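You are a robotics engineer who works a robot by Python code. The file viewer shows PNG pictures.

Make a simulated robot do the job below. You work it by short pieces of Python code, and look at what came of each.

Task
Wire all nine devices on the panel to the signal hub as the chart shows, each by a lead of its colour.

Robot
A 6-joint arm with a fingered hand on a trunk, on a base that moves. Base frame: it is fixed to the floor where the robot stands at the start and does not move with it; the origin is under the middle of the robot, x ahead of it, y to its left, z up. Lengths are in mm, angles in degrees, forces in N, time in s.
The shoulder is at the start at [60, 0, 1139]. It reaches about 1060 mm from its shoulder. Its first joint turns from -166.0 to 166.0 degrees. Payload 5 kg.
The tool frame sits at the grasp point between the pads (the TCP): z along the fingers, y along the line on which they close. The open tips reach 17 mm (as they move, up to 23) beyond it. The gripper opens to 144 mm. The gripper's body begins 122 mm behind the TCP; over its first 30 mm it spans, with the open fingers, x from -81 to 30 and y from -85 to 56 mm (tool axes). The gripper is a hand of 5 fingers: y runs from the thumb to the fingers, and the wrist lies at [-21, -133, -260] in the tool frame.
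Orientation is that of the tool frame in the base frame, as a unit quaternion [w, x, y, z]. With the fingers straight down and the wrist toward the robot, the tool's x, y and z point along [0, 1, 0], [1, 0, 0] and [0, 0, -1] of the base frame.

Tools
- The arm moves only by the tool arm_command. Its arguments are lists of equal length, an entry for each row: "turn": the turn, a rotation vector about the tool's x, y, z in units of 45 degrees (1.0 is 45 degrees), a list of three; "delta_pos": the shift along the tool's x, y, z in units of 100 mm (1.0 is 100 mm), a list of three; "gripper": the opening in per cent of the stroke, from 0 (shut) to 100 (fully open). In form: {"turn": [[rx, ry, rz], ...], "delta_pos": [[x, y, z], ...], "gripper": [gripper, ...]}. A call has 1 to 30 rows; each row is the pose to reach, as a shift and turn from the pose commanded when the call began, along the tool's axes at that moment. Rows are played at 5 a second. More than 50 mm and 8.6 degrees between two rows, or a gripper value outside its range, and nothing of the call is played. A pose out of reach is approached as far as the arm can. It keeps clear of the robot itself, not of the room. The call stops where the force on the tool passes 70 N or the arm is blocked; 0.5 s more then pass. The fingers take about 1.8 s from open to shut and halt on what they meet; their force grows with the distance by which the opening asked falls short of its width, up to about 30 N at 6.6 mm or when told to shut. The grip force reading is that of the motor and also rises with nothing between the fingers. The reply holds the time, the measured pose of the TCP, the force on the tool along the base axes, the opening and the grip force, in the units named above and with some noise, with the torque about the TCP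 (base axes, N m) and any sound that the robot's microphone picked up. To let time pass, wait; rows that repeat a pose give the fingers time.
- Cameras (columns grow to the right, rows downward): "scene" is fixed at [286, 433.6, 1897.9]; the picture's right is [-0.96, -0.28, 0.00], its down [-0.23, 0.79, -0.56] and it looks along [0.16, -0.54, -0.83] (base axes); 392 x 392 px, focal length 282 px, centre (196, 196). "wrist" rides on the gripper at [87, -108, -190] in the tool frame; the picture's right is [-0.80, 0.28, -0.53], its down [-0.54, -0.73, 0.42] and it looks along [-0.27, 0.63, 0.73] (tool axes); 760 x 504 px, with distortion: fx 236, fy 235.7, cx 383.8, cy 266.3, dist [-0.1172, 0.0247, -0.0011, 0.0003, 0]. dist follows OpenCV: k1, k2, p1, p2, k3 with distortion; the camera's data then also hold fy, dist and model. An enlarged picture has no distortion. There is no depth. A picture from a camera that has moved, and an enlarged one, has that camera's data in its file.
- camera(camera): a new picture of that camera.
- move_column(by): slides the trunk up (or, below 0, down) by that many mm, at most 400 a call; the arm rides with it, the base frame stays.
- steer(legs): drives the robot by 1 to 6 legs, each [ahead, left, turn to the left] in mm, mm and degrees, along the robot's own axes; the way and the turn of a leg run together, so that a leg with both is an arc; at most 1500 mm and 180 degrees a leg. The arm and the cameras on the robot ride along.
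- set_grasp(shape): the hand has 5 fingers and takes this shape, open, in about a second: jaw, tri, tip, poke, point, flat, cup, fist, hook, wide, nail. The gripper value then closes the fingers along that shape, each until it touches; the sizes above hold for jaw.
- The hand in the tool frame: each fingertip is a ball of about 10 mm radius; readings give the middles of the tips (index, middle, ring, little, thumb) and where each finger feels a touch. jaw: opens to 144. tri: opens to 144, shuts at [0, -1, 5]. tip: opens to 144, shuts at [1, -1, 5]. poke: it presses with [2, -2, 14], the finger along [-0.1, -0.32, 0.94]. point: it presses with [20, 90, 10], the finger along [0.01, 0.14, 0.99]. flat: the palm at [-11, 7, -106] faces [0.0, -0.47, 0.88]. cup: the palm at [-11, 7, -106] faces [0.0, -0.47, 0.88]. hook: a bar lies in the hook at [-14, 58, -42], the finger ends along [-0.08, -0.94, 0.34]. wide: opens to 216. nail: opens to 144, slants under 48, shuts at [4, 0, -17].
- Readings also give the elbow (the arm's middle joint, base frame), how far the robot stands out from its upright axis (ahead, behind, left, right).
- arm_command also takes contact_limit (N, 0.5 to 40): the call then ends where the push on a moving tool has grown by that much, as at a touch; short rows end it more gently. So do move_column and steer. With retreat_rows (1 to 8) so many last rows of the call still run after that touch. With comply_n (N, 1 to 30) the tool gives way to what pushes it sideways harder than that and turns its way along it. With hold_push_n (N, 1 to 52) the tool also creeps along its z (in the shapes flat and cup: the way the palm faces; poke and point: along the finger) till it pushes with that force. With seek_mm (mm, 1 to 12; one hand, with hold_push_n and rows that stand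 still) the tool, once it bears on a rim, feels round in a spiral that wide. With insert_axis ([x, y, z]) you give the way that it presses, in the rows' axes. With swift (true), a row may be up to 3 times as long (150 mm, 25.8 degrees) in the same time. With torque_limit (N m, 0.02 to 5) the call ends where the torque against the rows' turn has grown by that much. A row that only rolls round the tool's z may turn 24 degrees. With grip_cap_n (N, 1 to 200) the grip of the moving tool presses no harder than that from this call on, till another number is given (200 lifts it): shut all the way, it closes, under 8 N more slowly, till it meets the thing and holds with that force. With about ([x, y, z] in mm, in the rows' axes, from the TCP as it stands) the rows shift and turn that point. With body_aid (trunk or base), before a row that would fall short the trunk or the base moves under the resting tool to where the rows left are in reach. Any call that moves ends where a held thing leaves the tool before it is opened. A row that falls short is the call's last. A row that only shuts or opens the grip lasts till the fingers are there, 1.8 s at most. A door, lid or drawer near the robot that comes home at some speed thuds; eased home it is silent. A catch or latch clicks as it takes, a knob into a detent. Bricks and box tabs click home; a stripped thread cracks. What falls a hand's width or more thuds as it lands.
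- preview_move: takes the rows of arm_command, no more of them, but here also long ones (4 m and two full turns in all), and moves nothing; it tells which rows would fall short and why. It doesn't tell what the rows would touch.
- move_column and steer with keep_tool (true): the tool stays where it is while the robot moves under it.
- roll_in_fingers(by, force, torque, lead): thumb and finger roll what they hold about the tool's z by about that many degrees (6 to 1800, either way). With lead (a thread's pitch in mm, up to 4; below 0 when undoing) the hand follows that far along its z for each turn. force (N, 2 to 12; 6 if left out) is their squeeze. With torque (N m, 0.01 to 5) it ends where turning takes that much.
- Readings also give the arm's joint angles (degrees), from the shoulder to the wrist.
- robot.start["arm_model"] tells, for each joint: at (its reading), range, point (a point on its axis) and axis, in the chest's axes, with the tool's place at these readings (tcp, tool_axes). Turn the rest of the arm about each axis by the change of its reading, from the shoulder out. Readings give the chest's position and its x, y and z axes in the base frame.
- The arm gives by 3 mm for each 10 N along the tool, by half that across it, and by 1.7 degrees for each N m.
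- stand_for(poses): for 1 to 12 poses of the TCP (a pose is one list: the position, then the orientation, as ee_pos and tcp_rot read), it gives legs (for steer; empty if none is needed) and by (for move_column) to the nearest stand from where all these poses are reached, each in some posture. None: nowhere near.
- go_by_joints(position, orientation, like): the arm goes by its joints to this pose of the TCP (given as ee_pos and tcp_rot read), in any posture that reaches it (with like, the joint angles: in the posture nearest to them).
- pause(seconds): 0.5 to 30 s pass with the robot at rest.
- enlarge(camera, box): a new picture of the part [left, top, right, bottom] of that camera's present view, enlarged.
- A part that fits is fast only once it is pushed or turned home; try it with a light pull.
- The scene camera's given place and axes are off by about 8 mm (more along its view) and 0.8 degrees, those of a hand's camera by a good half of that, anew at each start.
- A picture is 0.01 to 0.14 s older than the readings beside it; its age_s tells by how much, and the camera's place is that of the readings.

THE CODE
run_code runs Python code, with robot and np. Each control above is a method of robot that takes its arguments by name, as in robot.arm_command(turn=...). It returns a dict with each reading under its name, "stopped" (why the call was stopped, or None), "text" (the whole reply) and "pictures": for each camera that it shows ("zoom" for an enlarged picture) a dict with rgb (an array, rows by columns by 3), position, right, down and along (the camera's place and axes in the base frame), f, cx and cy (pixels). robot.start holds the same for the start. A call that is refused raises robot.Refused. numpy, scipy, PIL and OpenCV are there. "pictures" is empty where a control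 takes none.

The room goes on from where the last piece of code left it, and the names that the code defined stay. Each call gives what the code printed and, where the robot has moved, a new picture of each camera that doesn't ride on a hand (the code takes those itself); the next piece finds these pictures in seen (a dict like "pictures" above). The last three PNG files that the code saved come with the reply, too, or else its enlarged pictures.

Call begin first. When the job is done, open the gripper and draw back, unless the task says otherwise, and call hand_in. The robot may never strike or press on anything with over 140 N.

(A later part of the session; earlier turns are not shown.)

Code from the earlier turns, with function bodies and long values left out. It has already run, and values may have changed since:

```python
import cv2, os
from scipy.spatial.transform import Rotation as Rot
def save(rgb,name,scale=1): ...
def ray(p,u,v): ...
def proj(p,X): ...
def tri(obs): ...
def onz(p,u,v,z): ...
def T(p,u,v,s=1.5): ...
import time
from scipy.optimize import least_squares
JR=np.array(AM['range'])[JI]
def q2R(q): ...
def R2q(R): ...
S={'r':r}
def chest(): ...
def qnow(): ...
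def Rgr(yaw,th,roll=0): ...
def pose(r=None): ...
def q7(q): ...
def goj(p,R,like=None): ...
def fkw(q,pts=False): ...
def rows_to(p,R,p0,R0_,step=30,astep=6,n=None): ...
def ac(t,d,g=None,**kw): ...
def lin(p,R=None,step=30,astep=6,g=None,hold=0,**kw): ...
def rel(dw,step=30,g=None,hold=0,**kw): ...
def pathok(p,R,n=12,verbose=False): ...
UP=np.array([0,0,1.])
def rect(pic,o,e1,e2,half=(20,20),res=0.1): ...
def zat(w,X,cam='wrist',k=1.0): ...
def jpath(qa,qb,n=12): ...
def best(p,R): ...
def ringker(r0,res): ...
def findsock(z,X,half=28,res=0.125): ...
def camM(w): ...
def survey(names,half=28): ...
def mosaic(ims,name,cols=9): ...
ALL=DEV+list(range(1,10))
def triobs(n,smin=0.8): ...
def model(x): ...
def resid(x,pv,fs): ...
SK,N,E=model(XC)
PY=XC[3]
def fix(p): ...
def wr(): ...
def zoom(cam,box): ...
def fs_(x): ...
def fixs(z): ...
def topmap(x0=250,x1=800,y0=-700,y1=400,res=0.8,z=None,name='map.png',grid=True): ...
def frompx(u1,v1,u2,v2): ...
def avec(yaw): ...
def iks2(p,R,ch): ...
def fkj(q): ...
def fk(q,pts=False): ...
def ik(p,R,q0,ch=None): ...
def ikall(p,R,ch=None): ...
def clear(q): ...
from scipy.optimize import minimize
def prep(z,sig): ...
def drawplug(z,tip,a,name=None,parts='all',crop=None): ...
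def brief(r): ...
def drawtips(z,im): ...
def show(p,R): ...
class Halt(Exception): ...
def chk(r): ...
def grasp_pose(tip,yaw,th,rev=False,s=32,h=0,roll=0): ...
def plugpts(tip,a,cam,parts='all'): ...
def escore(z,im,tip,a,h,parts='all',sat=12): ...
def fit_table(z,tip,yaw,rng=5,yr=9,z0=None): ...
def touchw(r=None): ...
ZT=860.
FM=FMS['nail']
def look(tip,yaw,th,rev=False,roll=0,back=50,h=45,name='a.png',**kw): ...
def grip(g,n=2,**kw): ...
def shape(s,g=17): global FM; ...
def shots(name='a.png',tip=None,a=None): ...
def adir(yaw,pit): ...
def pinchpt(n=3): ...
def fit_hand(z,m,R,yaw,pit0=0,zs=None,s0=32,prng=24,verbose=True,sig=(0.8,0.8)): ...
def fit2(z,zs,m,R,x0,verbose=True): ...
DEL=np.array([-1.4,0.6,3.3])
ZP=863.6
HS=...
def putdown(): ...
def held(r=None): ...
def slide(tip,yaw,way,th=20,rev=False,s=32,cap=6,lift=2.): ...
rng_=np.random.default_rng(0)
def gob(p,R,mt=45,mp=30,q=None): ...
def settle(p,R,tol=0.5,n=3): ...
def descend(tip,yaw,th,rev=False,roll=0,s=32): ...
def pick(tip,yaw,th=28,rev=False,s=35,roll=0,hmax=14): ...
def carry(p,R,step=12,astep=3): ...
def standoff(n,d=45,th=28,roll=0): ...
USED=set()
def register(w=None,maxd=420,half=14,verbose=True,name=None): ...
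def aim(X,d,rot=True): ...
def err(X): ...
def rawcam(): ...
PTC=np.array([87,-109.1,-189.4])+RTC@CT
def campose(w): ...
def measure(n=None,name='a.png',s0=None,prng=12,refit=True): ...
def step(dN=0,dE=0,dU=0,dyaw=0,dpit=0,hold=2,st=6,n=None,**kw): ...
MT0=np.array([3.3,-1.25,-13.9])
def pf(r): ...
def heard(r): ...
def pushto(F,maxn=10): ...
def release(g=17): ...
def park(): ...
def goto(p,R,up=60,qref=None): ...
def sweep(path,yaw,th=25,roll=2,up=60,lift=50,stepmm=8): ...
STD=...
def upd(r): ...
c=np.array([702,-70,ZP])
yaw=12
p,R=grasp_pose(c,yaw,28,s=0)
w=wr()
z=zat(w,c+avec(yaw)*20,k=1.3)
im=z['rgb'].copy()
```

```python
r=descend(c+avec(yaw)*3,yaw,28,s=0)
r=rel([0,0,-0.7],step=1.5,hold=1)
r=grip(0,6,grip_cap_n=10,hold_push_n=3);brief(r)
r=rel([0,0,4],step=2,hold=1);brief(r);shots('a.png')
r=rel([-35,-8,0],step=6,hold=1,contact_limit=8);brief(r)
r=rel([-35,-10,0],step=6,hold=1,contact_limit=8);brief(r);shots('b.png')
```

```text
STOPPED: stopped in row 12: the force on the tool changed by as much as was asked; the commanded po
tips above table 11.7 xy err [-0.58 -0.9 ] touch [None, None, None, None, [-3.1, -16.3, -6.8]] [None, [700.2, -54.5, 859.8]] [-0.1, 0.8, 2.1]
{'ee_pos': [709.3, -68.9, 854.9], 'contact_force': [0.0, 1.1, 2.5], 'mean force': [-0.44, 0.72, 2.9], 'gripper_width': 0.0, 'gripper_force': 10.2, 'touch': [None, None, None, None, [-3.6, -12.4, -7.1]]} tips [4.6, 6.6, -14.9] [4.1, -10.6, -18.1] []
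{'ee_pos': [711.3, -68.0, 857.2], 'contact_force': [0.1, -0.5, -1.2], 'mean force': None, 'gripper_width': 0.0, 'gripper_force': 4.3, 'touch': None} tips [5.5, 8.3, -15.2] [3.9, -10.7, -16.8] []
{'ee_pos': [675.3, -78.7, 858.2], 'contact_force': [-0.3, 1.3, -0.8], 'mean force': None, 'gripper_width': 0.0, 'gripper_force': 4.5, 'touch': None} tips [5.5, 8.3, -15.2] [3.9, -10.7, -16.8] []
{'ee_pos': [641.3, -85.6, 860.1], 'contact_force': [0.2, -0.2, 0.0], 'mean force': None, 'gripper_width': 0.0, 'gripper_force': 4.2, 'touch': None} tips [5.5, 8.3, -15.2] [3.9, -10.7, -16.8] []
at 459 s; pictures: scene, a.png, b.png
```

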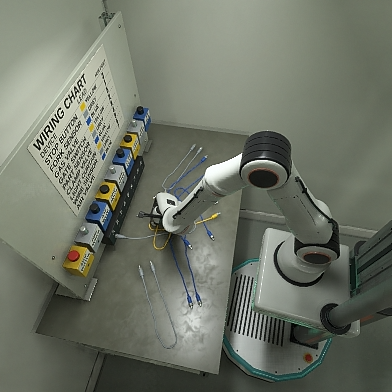

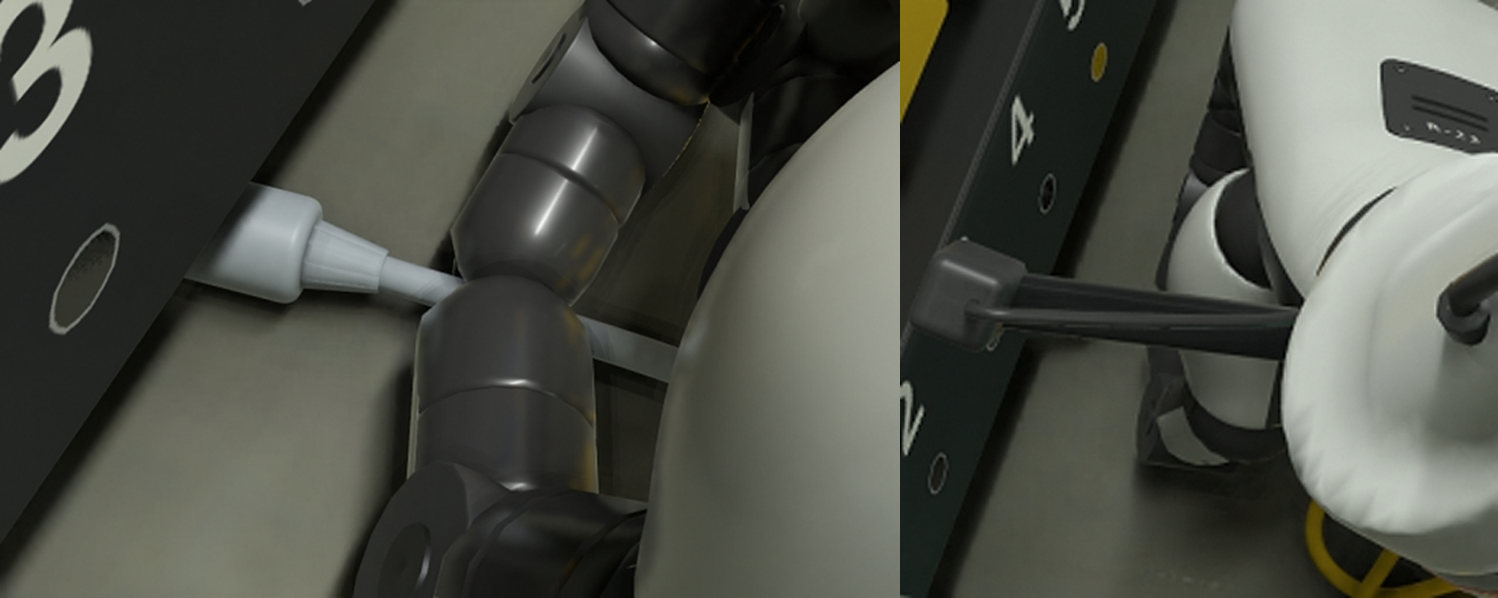

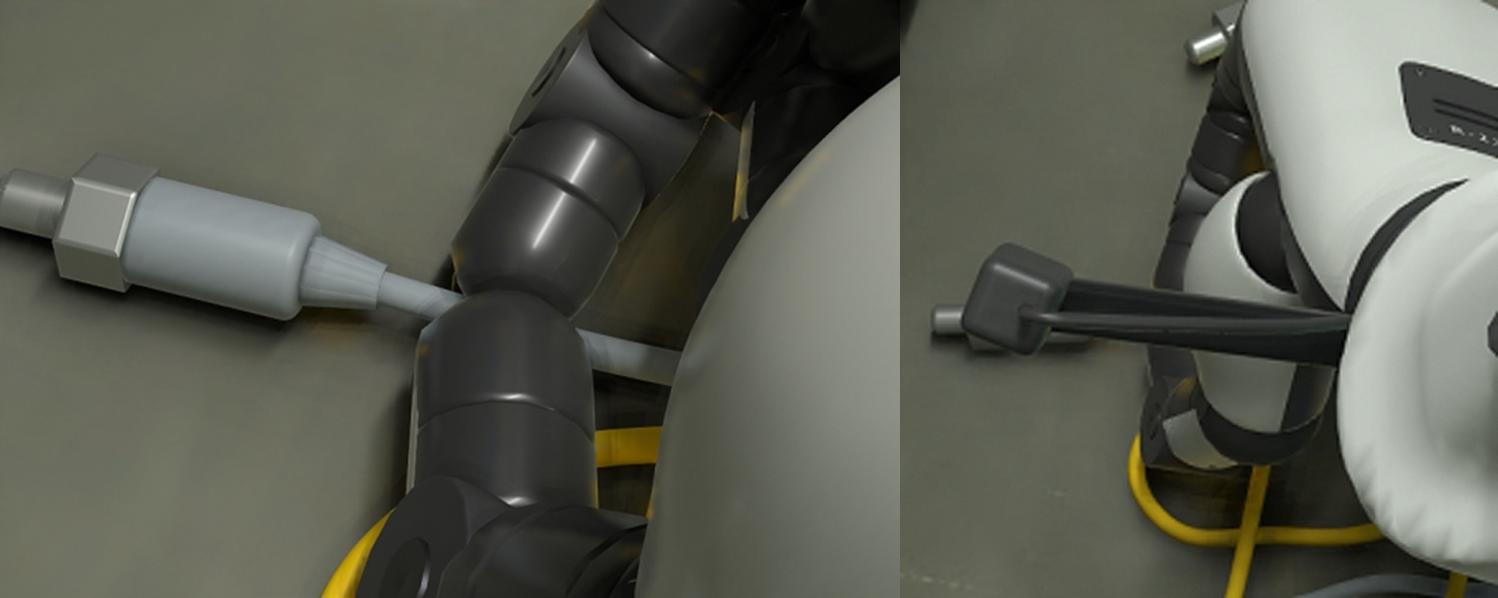

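```python
r=grip(17);chk(rel([0,0,12],step=4));chk(rel([-10,0,30],step=15))
t2,y2=look(np.array([712,-73,ZP]),10,28,rng=10,yr=12)
w=wr();z=zat(w,t2-avec(y2)*40,k=2);save(z['rgb'],'b.png',1.3)
```

```text
look [712.  -73.  863.6] 10 -> [712.87 -63.89 863.6 ] 10.3 0.61 [  -2.8   22.2  126.8 -102.2   38.8  165.1]
at 467 s; pictures: scene, a.png, b.png
```

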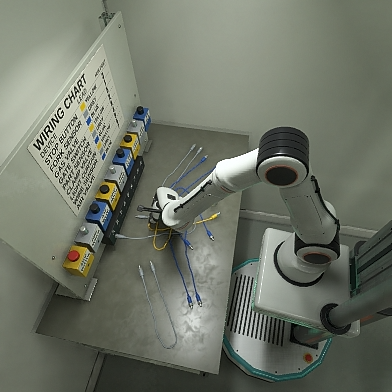

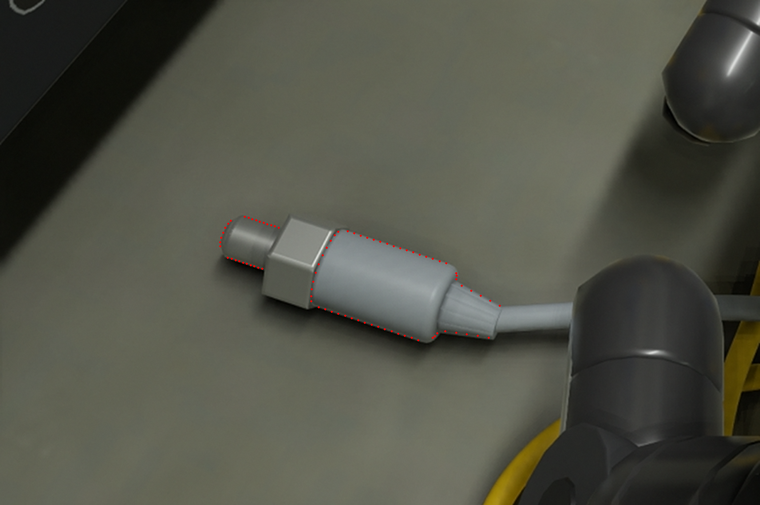

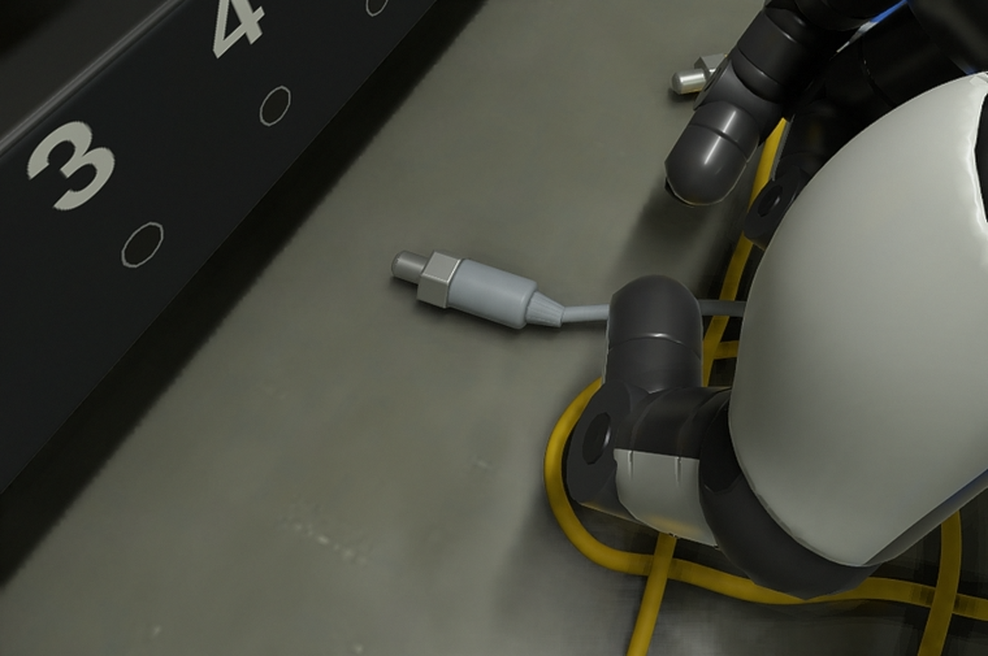

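```python
def margin(q): return float(np.min([q-JR[:,0],JR[:,1]-q]))
def track(q,poses,n=10):
    "follow straight lines through poses from posture q; gives worst error, largest joint step, least margin, least |q5|, least clearances, last q"
    worst=0;jump=0;mg=999;s5=999;cl=np.array([999,999,999])
    for (p0,R0_),(p,R) in zip(poses[:-1],poses[1:]):
        rv=Rot.from_matrix(R0_.T@R).as_rotvec()
        for i in range(1,n+1):
            q2,e=ik(p0+(p-p0)*i/n,R0_@Rot.from_rotvec(rv*i/n).as_matrix(),q)
            worst=max(worst,e);jump=max(jump,np.abs(q2-q).max());q=q2;mg=min(mg,margin(q));s5=min(s5,abs(q[4]));cl=np.minimum(cl,clear(q))
    return round(worst,1),round(jump),round(mg),round(s5),cl.tolist(),np.round(q)
def options(poses):
    out=[]
    for q in ikall(*poses[0]):
        t=track(q,poses);print(np.round(q),t);out.append((t[0]>0.5,-min(t[2],25)+max(0,t[1]-25)*.3,tuple(q)))
    return np.array(min(out)[2]) if out else None
def look(tip,yaw,th,rev=False,roll=0,back=50,h=45,name='a.png',q=None,**kw):
    pg,R=grasp_pose(tip,yaw,th,rev,roll=roll);p=pg+UP*h-avec(yaw+180*rev)*back
    p0,R0_=pose();e,j,qe=pathok(p,R)
    same=q is None or np.abs(ik(pg,R,qe)[0]-ik(pg,R,q)[0]).max()<10
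    if np.linalg.norm(p-p0)<150 and e<0.5 and j<6 and same: chk(lin(p,R,hold=2))
    else:
        m=(p0+R0_@FM)[2]
        if m<975: chk(rel([-20,0,980-m]))
        qs=[q] if q is not None else sorted(ikall(pg,R),key=lambda s:np.abs(s-qnow()).max()+0.2*np.abs(s-qnow()).sum()+15*max(0,20-margin(s)))
        ok=False
        for qg in qs:
            q1,e1=ik(p,R,qg);q2,e2=ik(p+UP*60,R,q1)
            if e1<0.5 and e2<0.5 and gob(p+UP*60,R,q=q2): ok=True;break
        if not ok: raise Halt('no look pose')
        chk(S['r']);chk(lin(p,R,hold=2))
    w=wr();z=zat(w,tip-avec(yaw)*27);t2,y2,s_=fit_table(z,tip,yaw,**kw);print('look',tip,round(yaw,1),'->',t2,round(y2,1),round(s_,2),qnow())
    im=drawplug(z,t2,avec(y2));z2=zat(w,t2-avec(y2)*35,k=2.2)
    save(np.hstack([cv2.resize(im,(760,505),interpolation=cv2.INTER_AREA),cv2.resize(z2['rgb'],(760,505))]),name);S['score']=s_
    return t2,y2
g=grasp_pose(t2,y2,28,s=35)
way=[g,(g[0]+np.array([-30,0,60]),g[1]),standoff('fork',70,28,0),standoff('fork',-11,28,0)]
q=options(way)
t2,y2=look(t2,y2,28,q=q)
pick(t2,y2);shots('b.png')
```

```text
[ -4.  33. 118.  96. -40.   9.] (np.float64(0.0), 6, 16, 40, [6, 13, 507], array([-28.,  25.,  98., 148., -73.,  -8.]))
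[  -4.   33.  118. -104.   40.  168.] (np.float64(0.0), 4, 4, 40, [6, 13, 507], array([-28.,  25.,  98., -73.,  73., 131.]))
via [602.34 103.97 962.99]
look [712.87 -63.89 863.6 ] 10.3 -> [711.22 -64.17 863.6 ] 10.0 0.65 [ -4.   22.3 127.   98.4 -39.4   6. ]
STOPPED: stopped in row 12: the force on the tool changed by as much as was asked; the commanded po
tips above table 12.8 xy err [-0.43 -1.14] touch [[-3.3, 15.8, -8.0], None, None, None, [-1.8, -16.5, -5.6]] [[677.5, -87.2, 861.8], [674.4, -55.0, 860.4]] [-0.6, 0.3, 3.0]
{'ee_pos': [681.7, -68.3, 855.1], 'contact_force': [0.2, 1.3, 2.7], 'mean force': [0.12, 0.13, 2.75], 'gripper_width': 9.0, 'gripper_force': 5.9, 'touch': [[4.0, 5.4, -15.1], None, None, None, [0.7, -11.1, -13.2]]} tips [4.5, 13.2, -15.6] [4.1, -16.9, -17.5] []
{'ee_pos': [681.5, -68.7, 863.2], 'contact_force': [0.1, -0.8, -0.9], 'mean force': [-0.01, 0.08, -0.22], 'gripper_width': 5.7, 'gripper_force': 13.6, 'touch': [[4.2, 4.5, -13.5], None, None, None, [3.2, -7.8, -15.1]]} tips [4.6, 12.2, -15.0] [3.2, -16.5, -18.8] []
at 489 s; pictures: scene, a.png, b.png
```

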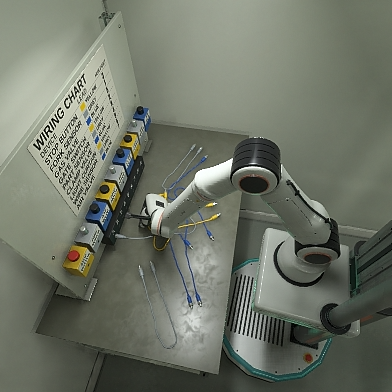

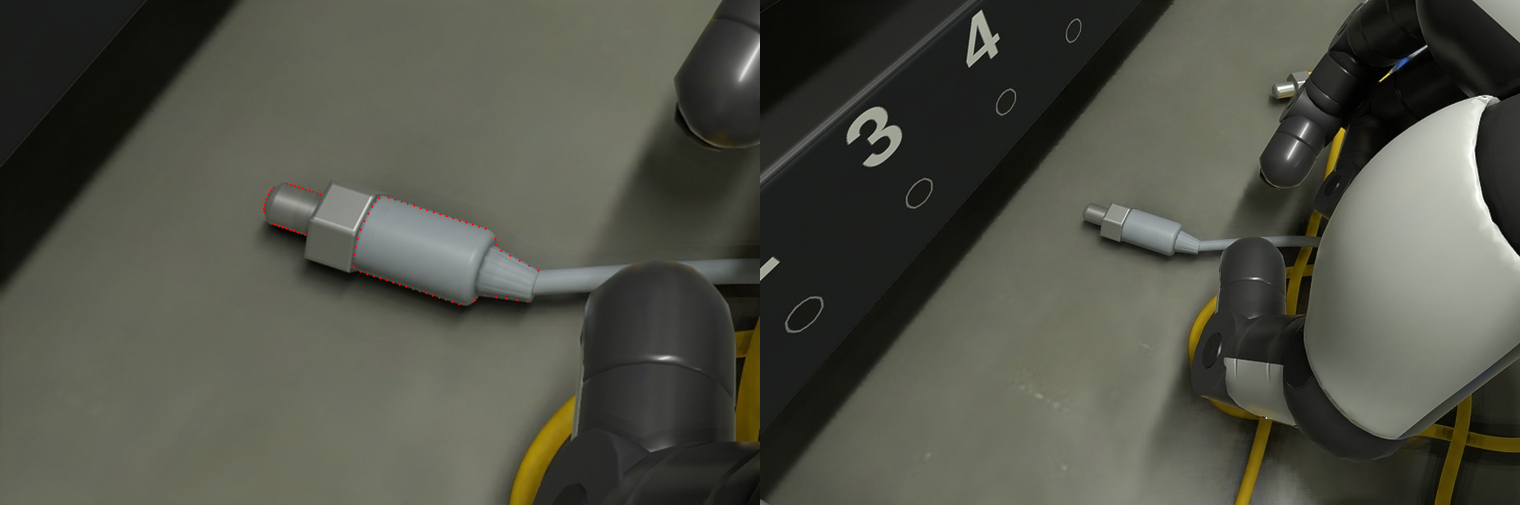

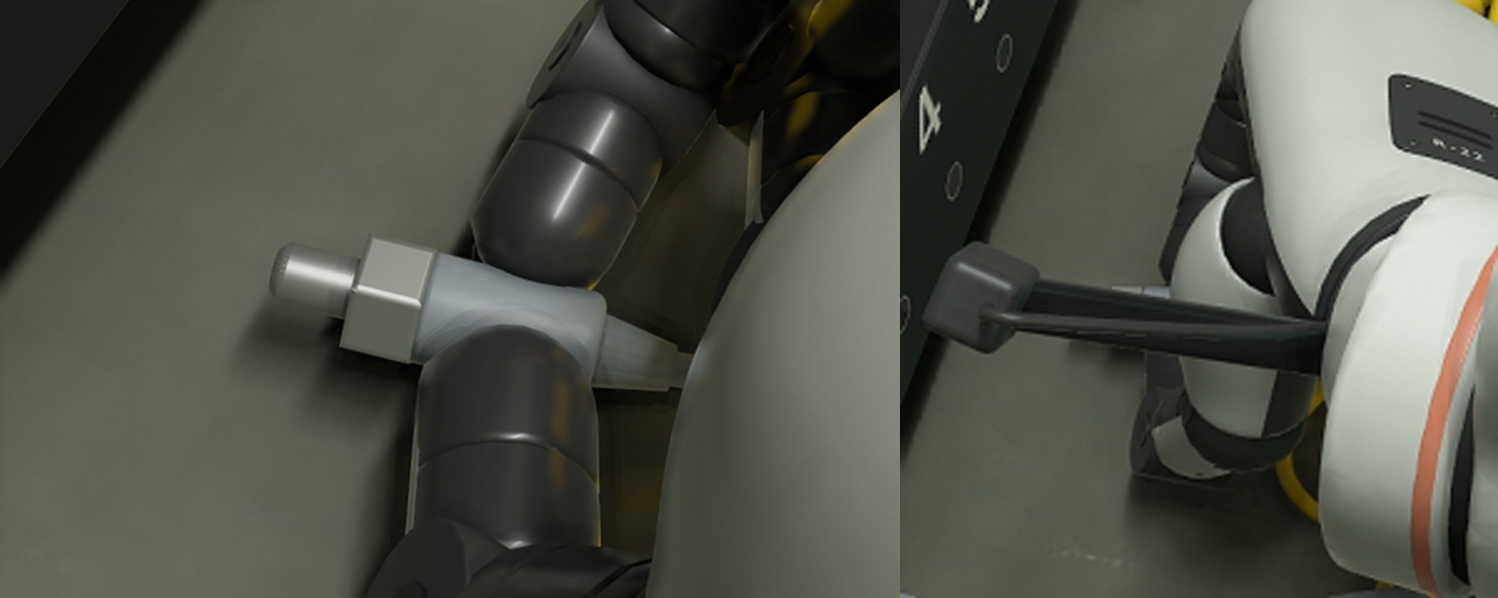

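```python
def fit_hand(z,m,R,yaw,pit0=0,s0=32,prng=12,verbose=True):
    ey=R[:,1];mm=z['f']/np.linalg.norm(m-z['position'])
    def pl(x):
        a=adir(x[3],x[4]);return m+ey*x[1]+np.cross(a,-ey)*x[2]+a*x[0],a
    def perp(pit): return min(np.arange(yaw-30,yaw+30,0.5),key=lambda y:abs(adir(y,pit)@ey))
    im=prep(z,0.2*mm);cand=[]
    for pit in np.arange(pit0-prng,pit0+prng+.1,4):
        y0=perp(pit)
        for dy in (-9,-6,-4,-2,0,2,4,6,9):
            for s_ in np.arange(s0-6,s0+6.1,1.2):
                for oy in (-2.1,-1.4,-.7,0,.7,1.4,2.1):
                    x=np.array([s_,oy,0,y0+dy,pit]);cand.append((escore(z,im,*pl(x),0.45,'h')-0.0003*dy*dy,tuple(x)))
    cand.sort(reverse=True);im=prep(z,0.6);res=[]
    def pri(x):
        a=R.T@pl(x)[1];return 0.004*((x[1]/1.2)**2+(x[2]/0.8)**2+(np.degrees(a[1])/4)**2+((np.degrees(np.arcsin(a[2]))-S.get('thp',25))/5)**2)
    for cnd in cand[:8]:
        x=np.array(cnd[1])
        for h in (0.35,0.17):
            o=minimize(lambda x:pri(x)-escore(z,im,*pl(x),h,'h'),x,method='Nelder-Mead',options=dict(initial_simplex=x+np.vstack([np.zeros(5),np.diag([.5,.5,.5,1.5,2.5])]),xatol=.03,fatol=2e-4,maxfev=500));x=o.x
        res.append((o.fun,tuple(x)))
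    res.sort();f=np.array([r_[0] for r_ in res]);X=np.array([r_[1] for r_ in res]);wt=np.exp(-(f-f[0])/0.012);x=wt@X/wt.sum();tip,a=pl(x)
    if verbose: print('hand fit',x,'score',round(-f[0],2),'pitches',X[:4,4])
    return tip,a,x
def measure(n=None,name='a.png',s0=None,prng=8,refit=True,avg=False):
    r=upd(robot.pause(seconds=0.6))
    if not held() and r['gripper_width']<2: raise Halt('lost')
    mt=MT0;w=wr();p,R=campose(w);z=zat(w,p+R@(mt+np.array([18,0,10])))
    if refit:
        ah=R@S.get('ah',np.array([np.cos(.44),0,np.sin(.44)]))
        tip,a,x=fit_hand(z,p+R@(mt+DEL),R,np.degrees(np.arctan2(ah[1],ah[0])),pit0=np.degrees(np.arcsin(ah[2])),s0=s0 or S.get('s',34),prng=prng)
        th,ah=R.T@(tip-p),R.T@a
        if avg:   # same ray as now, depth averaged with the last fit
            v=th-PTC;v/=np.linalg.norm(v);th=th+v*((S['th']-th)@v)*0.5;ah=ah+v*((S['ah']-ah)@v)*0.5;ah/=np.linalg.norm(ah)
        S['th']=th;S['ah']=ah;S['s']=x[0];print('tip tool',S['th'],'axis tool',S['ah'],r.get('touch'))
    tip=p+R@S['th'];a=R@S['ah'];S['z']=z
    im=drawplug(z,tip,a,parts='h');e=None
    if n is not None:
        loc=register(w)
        if loc is not None:
            S['off']=S['off']+0.4*(loc[n]-SK[n]-S['off']);d=tip-loc[n]
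            e=np.array([d@N,d@E,d[2],np.degrees(a@E),np.degrees(a[2])]);print('tip-socket (in,right,up,yaw,pitch)',e);S['loc']=loc
            for ph in np.linspace(0,6.28,30):
                u=2*proj(z,loc[n]+4.3*(E*np.cos(ph)+UP*np.sin(ph)))+.5;cv2.circle(im,(int(u[0]),int(u[1])),1,(0,255,0),-1)
    S['im']=im[150:860,200:1320]
    if name: save(S['im'],name,0.7)
    S['e']=e;return e
def newplug():
    for k in ('ah','th','s'): S.pop(k,None)
newplug()
p,R=pose();r=carry(p+np.array([-30,0,70]),R);print(r['contact_force'])
r=carry(p+np.array([-50,60,160]),Rgr(PY,28));print(r['contact_force'])
r=carry(*standoff('fork',45,28,0));brief(r)
e=measure('fork',prng=12)
```

```text
[-0.1, -0.7, -0.3]
[0.5, -0.3, -1.1]
{'ee_pos': [642.3, 135.6, 1034.2], 'contact_force': [0.8, -0.3, -0.6], 'mean force': None, 'gripper_width': 2.8, 'gripper_force': 30.4, 'touch': [[2.6, 4.6, -10.2], None, None, None, [1.3, -7.0, -11.6]]} tips [5.5, 11.0, -15.9] [2.0, -14.6, -18.2] []
hand fit [34.74 -1.72 -0.29  3.34 10.45] score 0.53 pitches [12.42 11.21  7.31 11.18]
tip tool [34.88 -1.7   0.3 ] axis tool [0.95 0.02 0.31] [[3.0, 2.9, -9.6], None, None, None, [1.0, -7.5, -11.1]]
register ['stop', 'fork', 'gas'] shift [ 0.52 -0.24  0.44] rot [ 0.06 -0.   -0.06] sd [0.42 0.34 0.39] res 0.06
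tip-socket (in,right,up,yaw,pitch) [-45.22  -1.81   5.83   1.08  10.4 ]
at 497 s; pictures: scene, a.png
```

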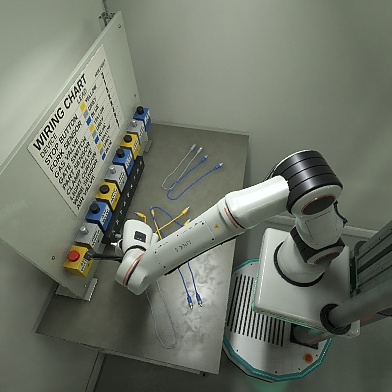

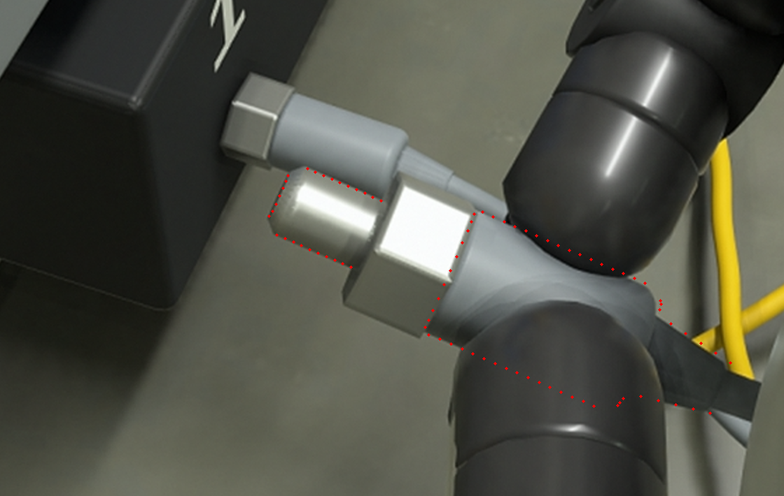

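```python
def hexpts(tip,a,cam,rho):
    v=tip-a*16-cam;v/=np.linalg.norm(v);s=np.cross(a,v);s/=np.linalg.norm(s);u=np.cross(s,a)
    if u@v>0: u=-u
    av=a@v;an=np.radians(rho+60*np.arange(7));V=8.35*(np.cos(an)[:,None]*u+np.sin(an)[:,None]*s)
    fv=np.cos(an[:6]+np.pi/6)>0.02;P=[];Nn=[];W=[];t=np.linspace(.15,.85,5)[:,None]
    def seg(A,B,w):
        n=np.cross(B-A,v);L=np.linalg.norm(n)
        if L<1.5: return
        P.append(A+(B-A)*t);Nn.append(np.tile(n/L,(5,1)));W.append(np.full(5,w*min(1,L/7)))
    F=tip-a*11.25;B=tip-a*20.55
    for i in range(6):
        if fv[i]!=fv[i-1]: seg(F+V[i],B+V[i],1.3)
        if fv[i]: seg(F+V[i],F+V[i+1],1.3);seg(B+V[i],B+V[i+1],1.0)
    return np.vstack(P),np.vstack(Nn),np.concatenate(W)
def escore2(z,im,tip,a,rho,h,sat=14):
    P,Nn,W=plugpts(tip,a,z['position'],'h');v=tip-z['position']
    if a@v<0: W=W.copy();W[27:38]=0
    P2,N2,W2=hexpts(tip,a,z['position'],rho);P=np.vstack([P,P2]);Nn=np.vstack([Nn,N2]);W=np.r_[W,W2]
    uv=proj(z,np.stack([P+Nn*h,P-Nn*h,P+Nn*3*h,P-Nn*3*h])).astype(np.float32)
    c=cv2.remap(im,uv[...,0],uv[...,1],cv2.INTER_LINEAR,borderMode=cv2.BORDER_REPLICATE)
    d=np.linalg.norm((c[0]-c[1])-0.25*(c[2]-c[3]),axis=1)
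    return (W*d/(d+sat)).sum()/W.sum()
def draw2(z,tip,a,rho,k=3,half=130):
    im=cv2.resize(z['rgb'],None,fx=k,fy=k,interpolation=cv2.INTER_CUBIC)
    P=np.vstack([plugpts(tip,a,z['position'],'h')[0],hexpts(tip,a,z['position'],rho)[0]])
    for u,v in proj(z,P): cv2.circle(im,(int(round(k*u+(k-1)/2)),int(round(k*v+(k-1)/2))),2,(255,0,0),-1)
    u,v=(k*proj(z,tip-a*25)).astype(int);return im[max(0,v-half*k):v+half*k,max(0,u-int(1.5*half*k)):u+int(1.5*half*k)]
def scan_tilt(z,tip,a,tilts,verbose=True):
    "tilt within the plane of axis and viewing ray, about the point 22 mm behind the tip"
    c=tip-a*22;v=c-z['position'];v/=np.linalg.norm(v);s=np.cross(a,v);s/=np.linalg.norm(s);im=prep(z,0.6);out=[]
    for tl in tilts:
        def pl(y):
            b=Rot.from_rotvec(v*np.radians(y[2])).apply(Rot.from_rotvec(-s*np.radians(tl)).apply(a));return c+b*(22+y[0])+s*y[1],b
        cand=sorted((-escore2(z,im,*pl([d,0,0]),rho,0.3),d,rho) for rho in range(0,60,4) for d in np.arange(-1.5,1.6,.5));bb=None
        for _,d,rho in cand[:2]:
            y=np.array([d,0,0,rho])
            for h in (0.3,0.17):
                o=minimize(lambda y:-escore2(z,im,*pl(y),y[3],h),y,method='Nelder-Mead',options=dict(initial_simplex=y+np.vstack([np.zeros(4),np.diag([.3,.3,1,3])]),xatol=.03,fatol=3e-4));y=o.x
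            if bb is None or o.fun<bb[0]: bb=(o.fun,y)
        out.append((-bb[0],tl,*pl(bb[1]),bb[1][3]))
    if verbose: print([(round(np.degrees(np.arcsin(o[3][2])),1),round(o[0],3)) for o in out])
    return out
z=S['z'];p,R=campose(z);tip=p+R@S['th'];a=R@S['ah'];t0=time.time()
out=scan_tilt(z,tip,a,range(-12,25,3));print(time.time()-t0)
b=max(out,key=lambda o:o[0]);save(draw2(z,b[2],b[3],b[4]),'a.png');print(R.T@b[3],R.T@(b[2]-p))
```

```text
[(np.float64(-0.0), np.float64(0.419)), (np.float64(2.7), np.float64(0.441)), (np.float64(5.1), np.float64(0.465)), (np.float64(7.8), np.float64(0.487)), (np.float64(10.6), np.float64(0.515)), (np.float64(13.2), np.float64(0.512)), (np.float64(15.9), np.float64(0.552)), (np.float64(18.4), np.float64(0.517)), (np.float64(21.1), np.float64(0.485)), (np.float64(23.7), np.float64(0.453)), (np.float64(26.5), np.float64(0.445)), (np.float64(29.0), np.float64(0.433)), (np.float64(31.6), np.float64(0.426))]
7.940314531326294
[ 0.98 -0.03  0.21] [35.39 -2.75 -1.69]
at 497 s; pictures: a.png
```

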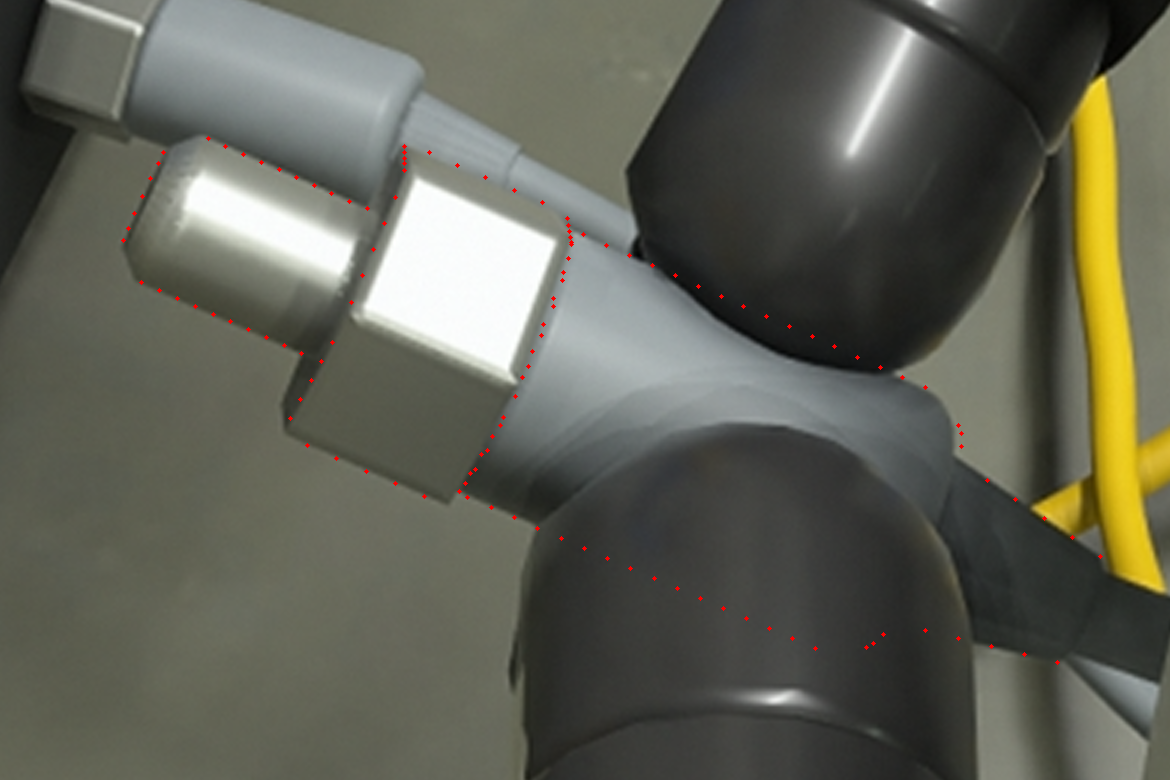

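```python
def refine(z,tip,a,span=9,verbose=True):
    out=scan_tilt(z,tip,a,np.arange(-span,span+.1,3),False);sc_=np.array([o[0] for o in out])
    for k in range(2):
        i=sc_.argmax()
        if i in (0,len(out)-1):
            ex=scan_tilt(z,tip,a,out[i][1]+(1 if i else -1)*np.array([3,6,9.]),False);out=sorted(out+ex,key=lambda o:o[1]);sc_=np.array([o[0] for o in out])
    wt=np.exp((sc_-sc_.max())/0.015);wt/=wt.sum()
    t=sum(w_*o[2] for w_,o in zip(wt,out));b=sum(w_*o[3] for w_,o in zip(wt,out));b/=np.linalg.norm(b)
    if verbose: print('tilt scan',' '.join(f'{np.degrees(np.arcsin(o[3][2])):.0f}:{o[0]:.2f}' for o in out))
    return t,b,out[sc_.argmax()][4]
def measure(n=None,name='a.png',s0=None,prng=8,refit=True,avg=False):
    r=upd(robot.pause(seconds=0.6))
    if not held() and r['gripper_width']<1: raise Halt('lost')
    mt=MT0+np.array([0,0,np.clip((6-r['gripper_width'])*0.55,0,2)]);w=wr();p,R=campose(w);z=zat(w,p+R@(mt+np.array([18,0,10])))
    if refit:
        ah=R@S.get('ah',np.array([np.cos(.42),0,np.sin(.42)]));S['thp']=np.degrees(np.arcsin((R.T@ah)[2]));m=p+R@(mt+DEL)
        tip,a,x=fit_hand(z,m,R,np.degrees(np.arctan2(ah[1],ah[0])),pit0=np.degrees(np.arcsin(ah[2])),s0=s0 or S.get('s',34),prng=prng,verbose=False)
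        c=tip-a*x[0];tip,a,S['rho']=refine(z,tip,a)
        # slide along the ray so that the axis passes the pinch at the same depth
        v=tip-z['position'];v/=np.linalg.norm(v);c2=tip-a*x[0];tip=tip+v*((m-c2)@v)
        th,ah=R.T@(tip-p),R.T@a
        if avg:
            v=th-PTC;v/=np.linalg.norm(v);th=th+v*((S['th']-th)@v)*0.5;ah=ah+v*((S['ah']-ah)@v)*0.5;ah/=np.linalg.norm(ah)
        S['th']=th;S['ah']=ah;S['s']=x[0];print('tip tool',S['th'],'lean',round(np.degrees(np.arcsin(ah[2])),1),'skew',round(np.degrees(ah[1]),1),'s',round(x[0],1),'grip',r['gripper_width'],r['gripper_force'])
    tip=p+R@S['th'];a=R@S['ah'];S['z']=z
    im=drawplug(z,tip,a,parts='h');e=None
    if n is not None:
        loc=register(w)
        if loc is not None:
            S['off']=S['off']+0.4*(loc[n]-SK[n]-S['off']);d=tip-loc[n]
            e=np.array([d@N,d@E,d[2],np.degrees(a@E),np.degrees(a[2])]);print('tip-socket (in,right,up,yaw,pitch)',e);S['loc']=loc
    S['im']=im[150:860,200:1320]
    if name: save(S['im'],name,0.7)
    S['e']=e;return e
S['th']=R.T@(b[2]-p);S['ah']=R.T@b[3];S['s']=34.5
e=measure('fork',None)
chk(step(-62-e[0],-e[1],-e[2],-e[3],-(e[4]-2.5)))
e=measure('fork',avg=True);print(clear(qnow()))
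```

```text
tilt scan 8:0.48 10:0.51 13:0.51 16:0.54 18:0.53 21:0.50 24:0.48
tip tool [35.36 -2.06 -1.19] lean 12.1 skew -1.0 s 34.5 grip 2.8 30.1
register ['stop', 'fork', 'gas'] shift [ 0.54 -0.3   0.48] rot [ 0.07 -0.   -0.06] sd [0.42 0.34 0.39] res 0.06
tip-socket (in,right,up,yaw,pitch) [-45.51  -2.19   7.36  -0.99  15.89]
tilt scan -6:0.42 -3:0.45 -1:0.45 2:0.48 4:0.46 7:0.45 10:0.42
tip tool [35.79  0.47 -1.54] lean 11.5 skew 3.8 s 35.0 grip 3.7 13.9
register: too few ['stop', 'fork']
(181, 82, 675)
at 501 s; pictures: scene, a.png
```

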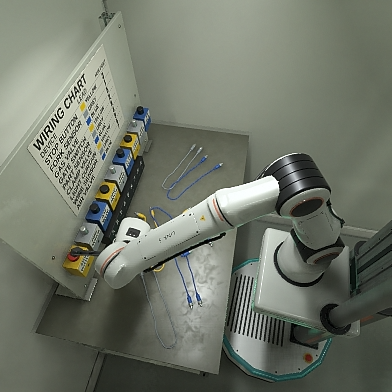

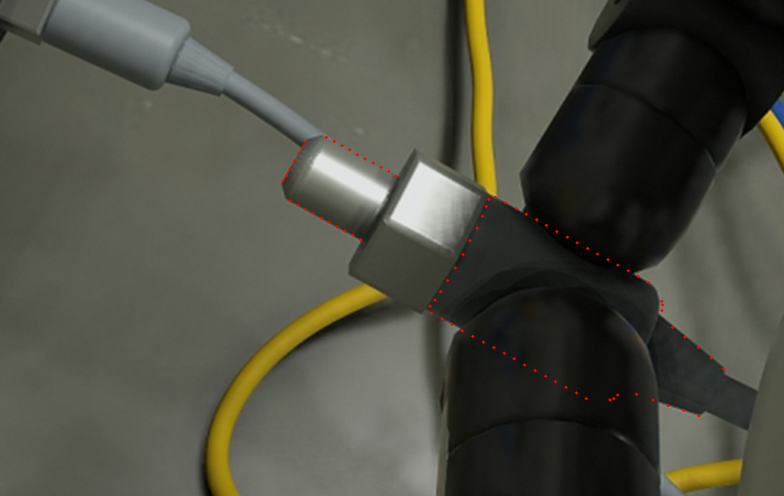

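```python
def register(w=None,maxd=420,half=14,verbose=True,name=None,smin=0.38,prior=1.0):
    w=w or wr();ob=[];ims=[]
    for n in ALL:
        if n in USED: continue
        X=SK[n]+S['off'];d=X-w['position']
        if d@w['along']<50 or np.linalg.norm(d)>maxd or (d@N)/np.linalg.norm(d)<0.15: continue
        u,v=proj(w,X)
        if not(50<u<710 and 25<v<480) or abs(d@w['right'])>1.4*(d@w['along']) or abs(d@w['down'])>1.2*(d@w['along']): continue
        z=zat(w,X);P,s_,r0,im=findsock(z,X,half);ims.append(cv2.resize(im,(150,150)))
        dd=P-w['position'];dd/=np.linalg.norm(dd)
        if s_>smin and np.linalg.norm(np.cross(d,dd))<3.5*prior: ob.append((n,dd))
    if name and ims: mosaic(ims,name)
    for it in range(5):
        if len(ob)<1: print('register: none');return None
        def f(x):
            Rr=cv2.Rodrigues(np.radians(x[3:]))[0]
            return np.r_[np.concatenate([np.cross(Rr@(SK[n]+x[:3]-w['position']),d)/0.08 for n,d in ob]),(x[:3]-S['off'])/prior,x[3:]/0.12]
        s=least_squares(f,np.r_[S['off'],0,0,0]);e=np.linalg.norm(s.fun[:-6].reshape(-1,3),axis=1)*0.08
        if e.max()<0.3: break
        ob.pop(int(e.argmax()))
    Rr=cv2.Rodrigues(np.radians(s.x[3:]))[0];sd=np.sqrt(np.diag(np.linalg.inv(s.jac.T@s.jac)));S['nreg']=len(ob)
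    loc={n:w['position']+Rr@(SK[n]+s.x[:3]-w['position']) for n in ALL}
    if verbose: print('register',[o[0] for o in ob],'shift',s.x[:3],'sd',sd[:3],'res',round(e.max(),2))
    return loc
def step(dN=0,dE=0,dU=0,dyaw=0,dpit=0,hold=2,st=6,n=None,**kw):
    p,R=pose();Rw=Rot.from_rotvec(np.radians(-dyaw*UP+dpit*E)).as_matrix()
    tipw=p+R@S.get('th',np.zeros(3));p2=tipw+Rw@(p-tipw)+N*dN+E*dE+UP*dU
    t,d=rows_to(p2,Rw@R,p,R,st,2,n);t+=[t[-1]]*hold;d+=[d[-1]]*hold
    if 'rel' in S: S['rel']=S['rel']-(p2-p)
    return ac(t,d,**kw)
def locate(n,wgt=1.0):
    w=wr();loc=register(w)
    if loc is not None:
        new=loc[n]-campose(w)[0];S['off']=S['off']+0.3*(loc[n]-SK[n]-S['off'])
        if wgt<1: print('rel change',new-S['rel'])
        S['rel']=new if wgt==1 else S['rel']+wgt*(new-S['rel'])
def errs():
    R=campose(wr())[1];d=R@S['th']-S['rel'];a=R@S['ah'];e=np.array([d@N,d@E,d[2],np.degrees(a@E),np.degrees(a[2])]);print('tip-socket (in,right,up,yaw,pitch)',e);return e
def truep():
    w=wr();return (pose()[0]*1.5+campose(w)[0]+fkw(qnow())[0])/3.5
locate('fork');e=errs()
chk(step(-40-e[0],-e[1],-e[2],-e[3]*0.8,0));upd(robot.pause(seconds=0.5));locate('fork',0.4);e=errs()
chk(step(-7-e[0],-e[1],-e[2]));measure(avg=True);e=errs();print(clear(qnow()))
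```

```text
register ['stop', 'fork', 'gas'] shift [ 0.55 -1.28 -0.98] sd [0.38 0.3  0.35] res 0.03
tip-socket (in,right,up,yaw,pitch) [-60.56   2.69   1.74   4.89   3.51]
register ['stop', 'fork'] shift [ 0.9  -0.29 -0.6 ] sd [0.38 0.37 0.36] res 0.01
rel change [0.09 0.11 1.12]
tip-socket (in,right,up,yaw,pitch) [-40.01  -0.14  -0.57   0.67   3.31]
tilt scan -3:0.40 -0:0.44 2:0.47 5:0.48 7:0.48 10:0.44 13:0.41
tip tool [36.39 -3.13 -1.51] lean 11.9 skew -3.4 s 35.5 grip 3.0 29.8
tip-socket (in,right,up,yaw,pitch) [-6.62 -3.66  0.11 -6.54  2.83]
(179, 31, 680)
at 505 s; pictures: scene, a.png
```

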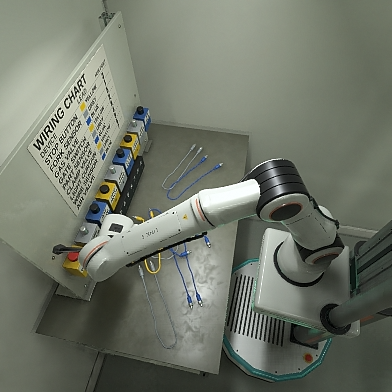

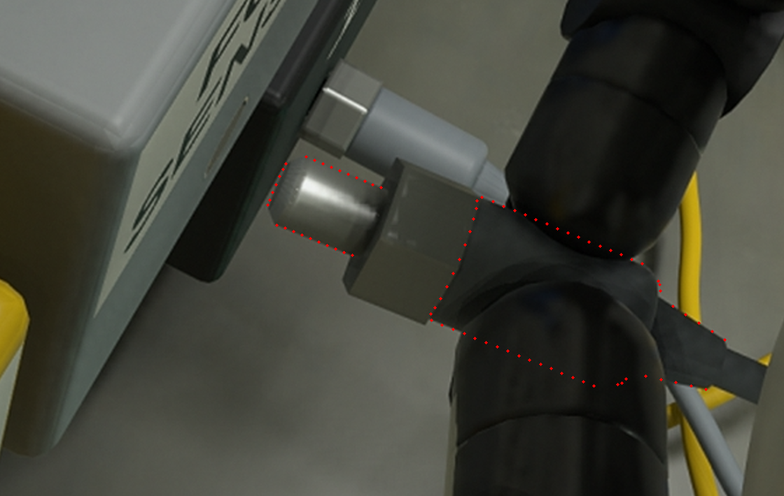

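```python
chk(step(-5-e[0],-e[1],-e[2],-e[3]*0.6,0));measure(avg=True,name='a.png');e=errs()
def approach(e,lim=3):
    if max(abs(e[1]),abs(e[2]))>0.35: chk(step(0,-e[1],-e[2],hold=1))
    pa=truep();S['pa']=pa;S['d0']=e[0];rel0=S['rel'].copy()
    r=step(dN=-e[0]+6,st=0.8,hold=1,contact_limit=lim);upd(robot.pause(seconds=0.5));pb=truep();S['rel']=rel0-N*((pb-pa)@N)
    d=e[0]+(pb-pa)@N;print('depth',round(d,1),'force',pf(S['r']),S['r']['gripper_width'],S['r']['gripper_force']);return d
d=approach(e);measure(None,'b.png',refit=False)
```

```text
tilt scan -5:0.46 -3:0.46 -0:0.52 2:0.55 5:0.56 8:0.52 10:0.49
tip tool [36.02 -3.02 -2.04] lean 11.0 skew -3.0 s 35.0 grip 3.0 29.4
tip-socket (in,right,up,yaw,pitch) [-5.44  0.27  0.31 -1.95  3.56]
STOPPED: stopped in row 14: the force on the tool changed by as much as was asked; the commanded po
depth 3.5 force [-0.21 -1.45 -0.59] 3.2 29.8
at 512 s; pictures: scene, a.png, b.png
```

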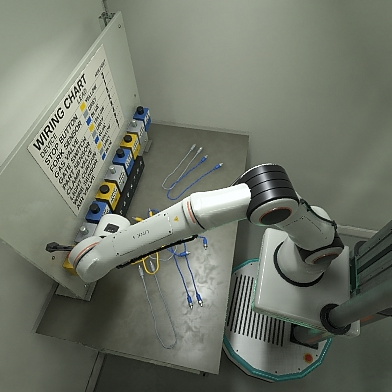

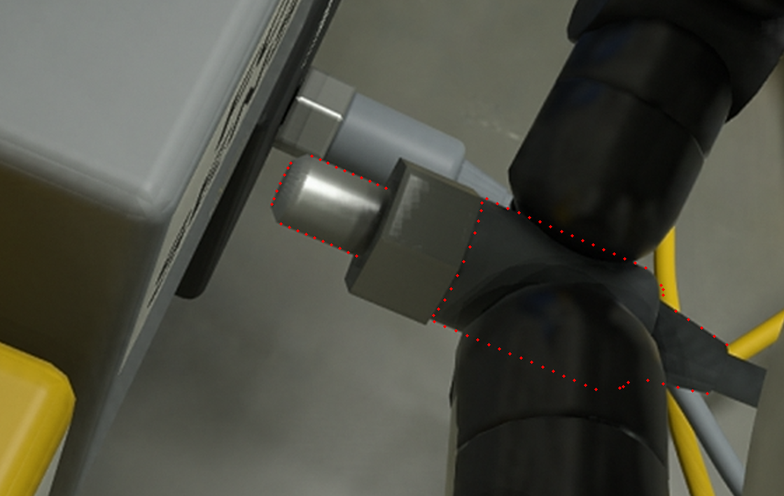

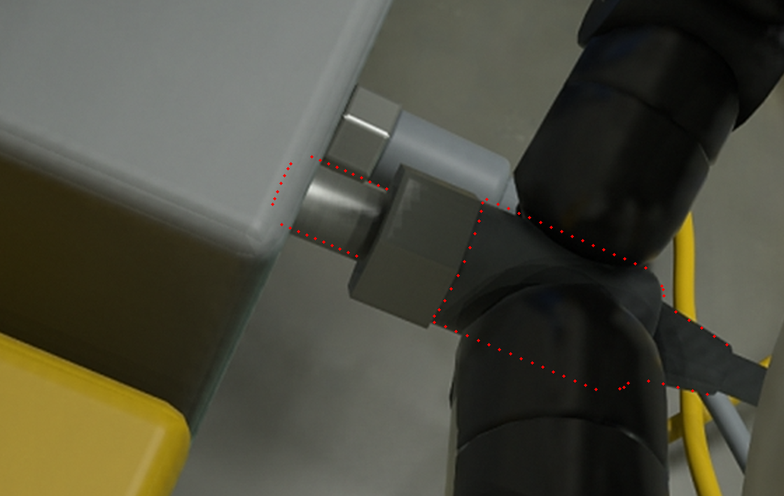

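```python
def depth(): return S['d0']+(truep()-S['pa'])@N
def seat(fmax=26):
    r=grip(0,2,grip_cap_n=30);snap=False;log=[]
    for i in range(16):
        f=pf(r);dn=2.5 if f[0]<9 else 1.5
        r=step(dN=dn,dE=np.clip(0.12*f[1],-.5,.5),dU=np.clip(0.12*f[2],-.5,.5),st=0.8,hold=2);f=pf(r);d=depth()
        log.append(f"{d:.1f}:{f[0]:.0f}({f[1]:.0f},{f[2]:.0f})"+(str(heard(r)) if heard(r) else ''))
        snap=snap or any('snap' in h or 'click' in h for h in heard(r))
        if r['stopped'] or f[0]>fmax or d>19 or (snap and f[0]>16): break
    print(' '.join(log));measure(None,None,refit=False);i1=S['im']
    if not snap:
        pushto(1);save(i1,'a.png',0.7);raise Halt('no snap')
    pushto(-4.5);fp=pf(S['r']);dp=depth();measure(None,None,refit=False);i2=S['im']
    pushto(12);d2=depth();pushto(1);print('pull',fp,'depth',round(dp,1),'re-pushed',round(d2,1),'rest',round(depth(),1))
    save(np.hstack([i1[:,:800],i2[:,:800]]),'a.png',0.7)
seat()
```

```text
4.1:5(-1,-1) 6.3:6(-1,-1) 7.5:10(-1,-0) 7.8:12(0,1) 10.9:12(0,1) 13.1:9(-1,0)['heard: snap'] 13.4:14(-2,0) 14.3:17(-1,0)
pull [-3.97 -0.58 -0.36] depth 12.7 re-pushed 13.5 rest 13.3
at 531 s; pictures: scene, a.png
```

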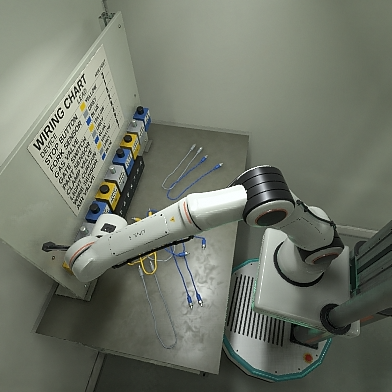

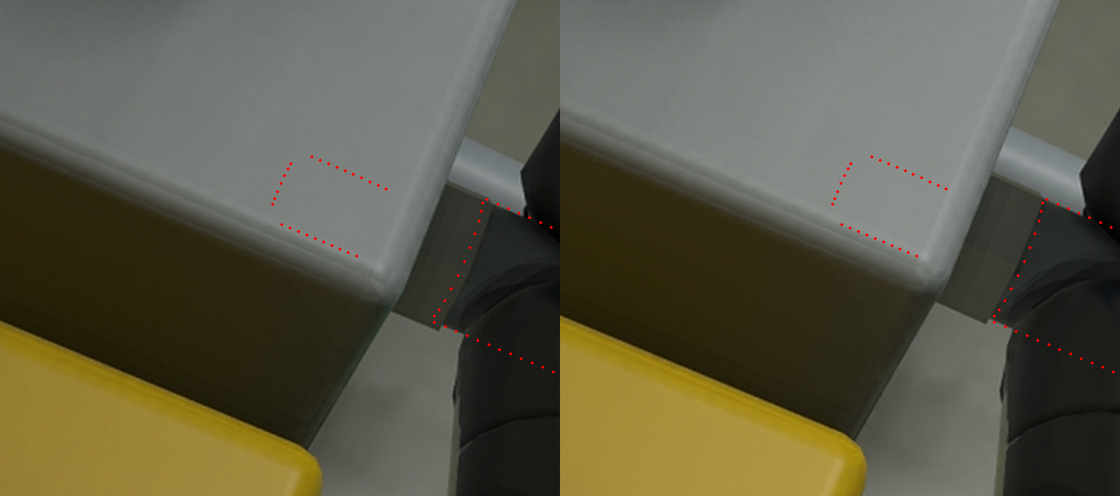

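```python
release();USED.add('fork');S.pop('rel',None)
chk(rel([-50,0,40],step=15))
w=wr();z=zat(w,SK['fork']-N*15);save(z['rgb'],'a.png')
def forest(q):
    if not USED: return 999
    p,R,L=fkw(q,True)
    P=np.vstack([p+HS[:,:3]@R.T,L[3:],(L[3]+L[4])/2,(L[3]+L[2])/2]);rad=np.r_[HS[:,3],[62]*5]
    O=np.array([SK[n]-N*d-UP*dz for n in USED for d,dz in ((15,0),(45,0),(80,8),(120,25),(160,50))])
    return round((np.linalg.norm(P[:,None]-O[None],axis=2)-rad[:,None]-8).min())
def clear4(q): return clear(q)+(forest(q),)
def jpath(qa,qb,n=12):
    n=max(n,int(np.abs(qa-qb).max()/6));return np.array([clear4(qa+(qb-qa)*s) for s in np.linspace(0,1,n+1)]).min(0)
def gob(p,R,mt=70,mp=30,q=None):
    sols=ikall(p,R) if q is None else [q]
    q0=qnow();sols=sorted(sols,key=lambda s:np.abs(s-q0).max()+0.2*np.abs(s-q0).sum()+15*max(0,20-margin(s)))
    def ok(a,b):
        lim=np.minimum([mt,mp,mp,35],np.minimum(clear4(a),clear4(b))-4);return (jpath(a,b,14)>=lim).all()
    for q in sols:
        if min(clear(q))<=5: continue
        if ok(q0,q): return goj(p,R,q)
        for k in range(400):
            qm=q0+(q-q0)*rng_.uniform(.25,.75)+rng_.normal(0,1,6)*np.array([6,7,7,12,8,12])*(0.5+k/150)
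            if margin(qm)<3: continue
            pm,Rm=fkw(qm)
            if min(clear4(qm))>60 and pm[0]>330 and pm[1]<300 and pm[2]<1500 and ok(q0,qm) and ok(qm,q):
                print('via',pm);r=goj(pm,Rm,qm)
                if r['stopped']: return r
                return goj(p,R,q)
    print('no way found');return None
def park():
    p,R=pose()
    if (p+R@FM)[2]<1030: chk(rel([-20,0,1030-(p+R@FM)[2]],step=30,contact_limit=8))
    q0=qnow();cands=[]
    for q1 in (75,65,55,45,35):
        for q2,q3 in ((-10,105),(-20,110),(0,95),(-25,100),(-10,90),(-15,120),(-5,120)):
            for k in (1,0.7,0.4):
                q=np.r_[q1,q2,q3,q0[3],q0[4]*k,q0[5]];pp,RR=fkw(q);c=clear(q)
                if min(c)>70 and pp[2]>1120 and pp[2]<1450 and pp[0]>150: cands.append((pp[1]+0.3*abs(pp[2]-1250)+100*(1-k),tuple(q)))
    for _,q in sorted(cands):
        q=np.array(q);c=jpath(q0,q,14)
        if (c>=np.minimum([60,35,40,35],np.array(clear4(q0))-3)).all():
            pp,RR=fkw(q);return chk(goj(pp,RR,q))
    return chk(gob((440,-520,1230),Rgr(5,20)))
park();topmap()
```

```text
NOTE: out of reach, approached as far as the arm can: row 1 (row 1: joint 4 at its end (1 is at the shoulder); short by 15.0 mm and 1.0 degrees)
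at 541 s; pictures: scene, a.png, map.png
```

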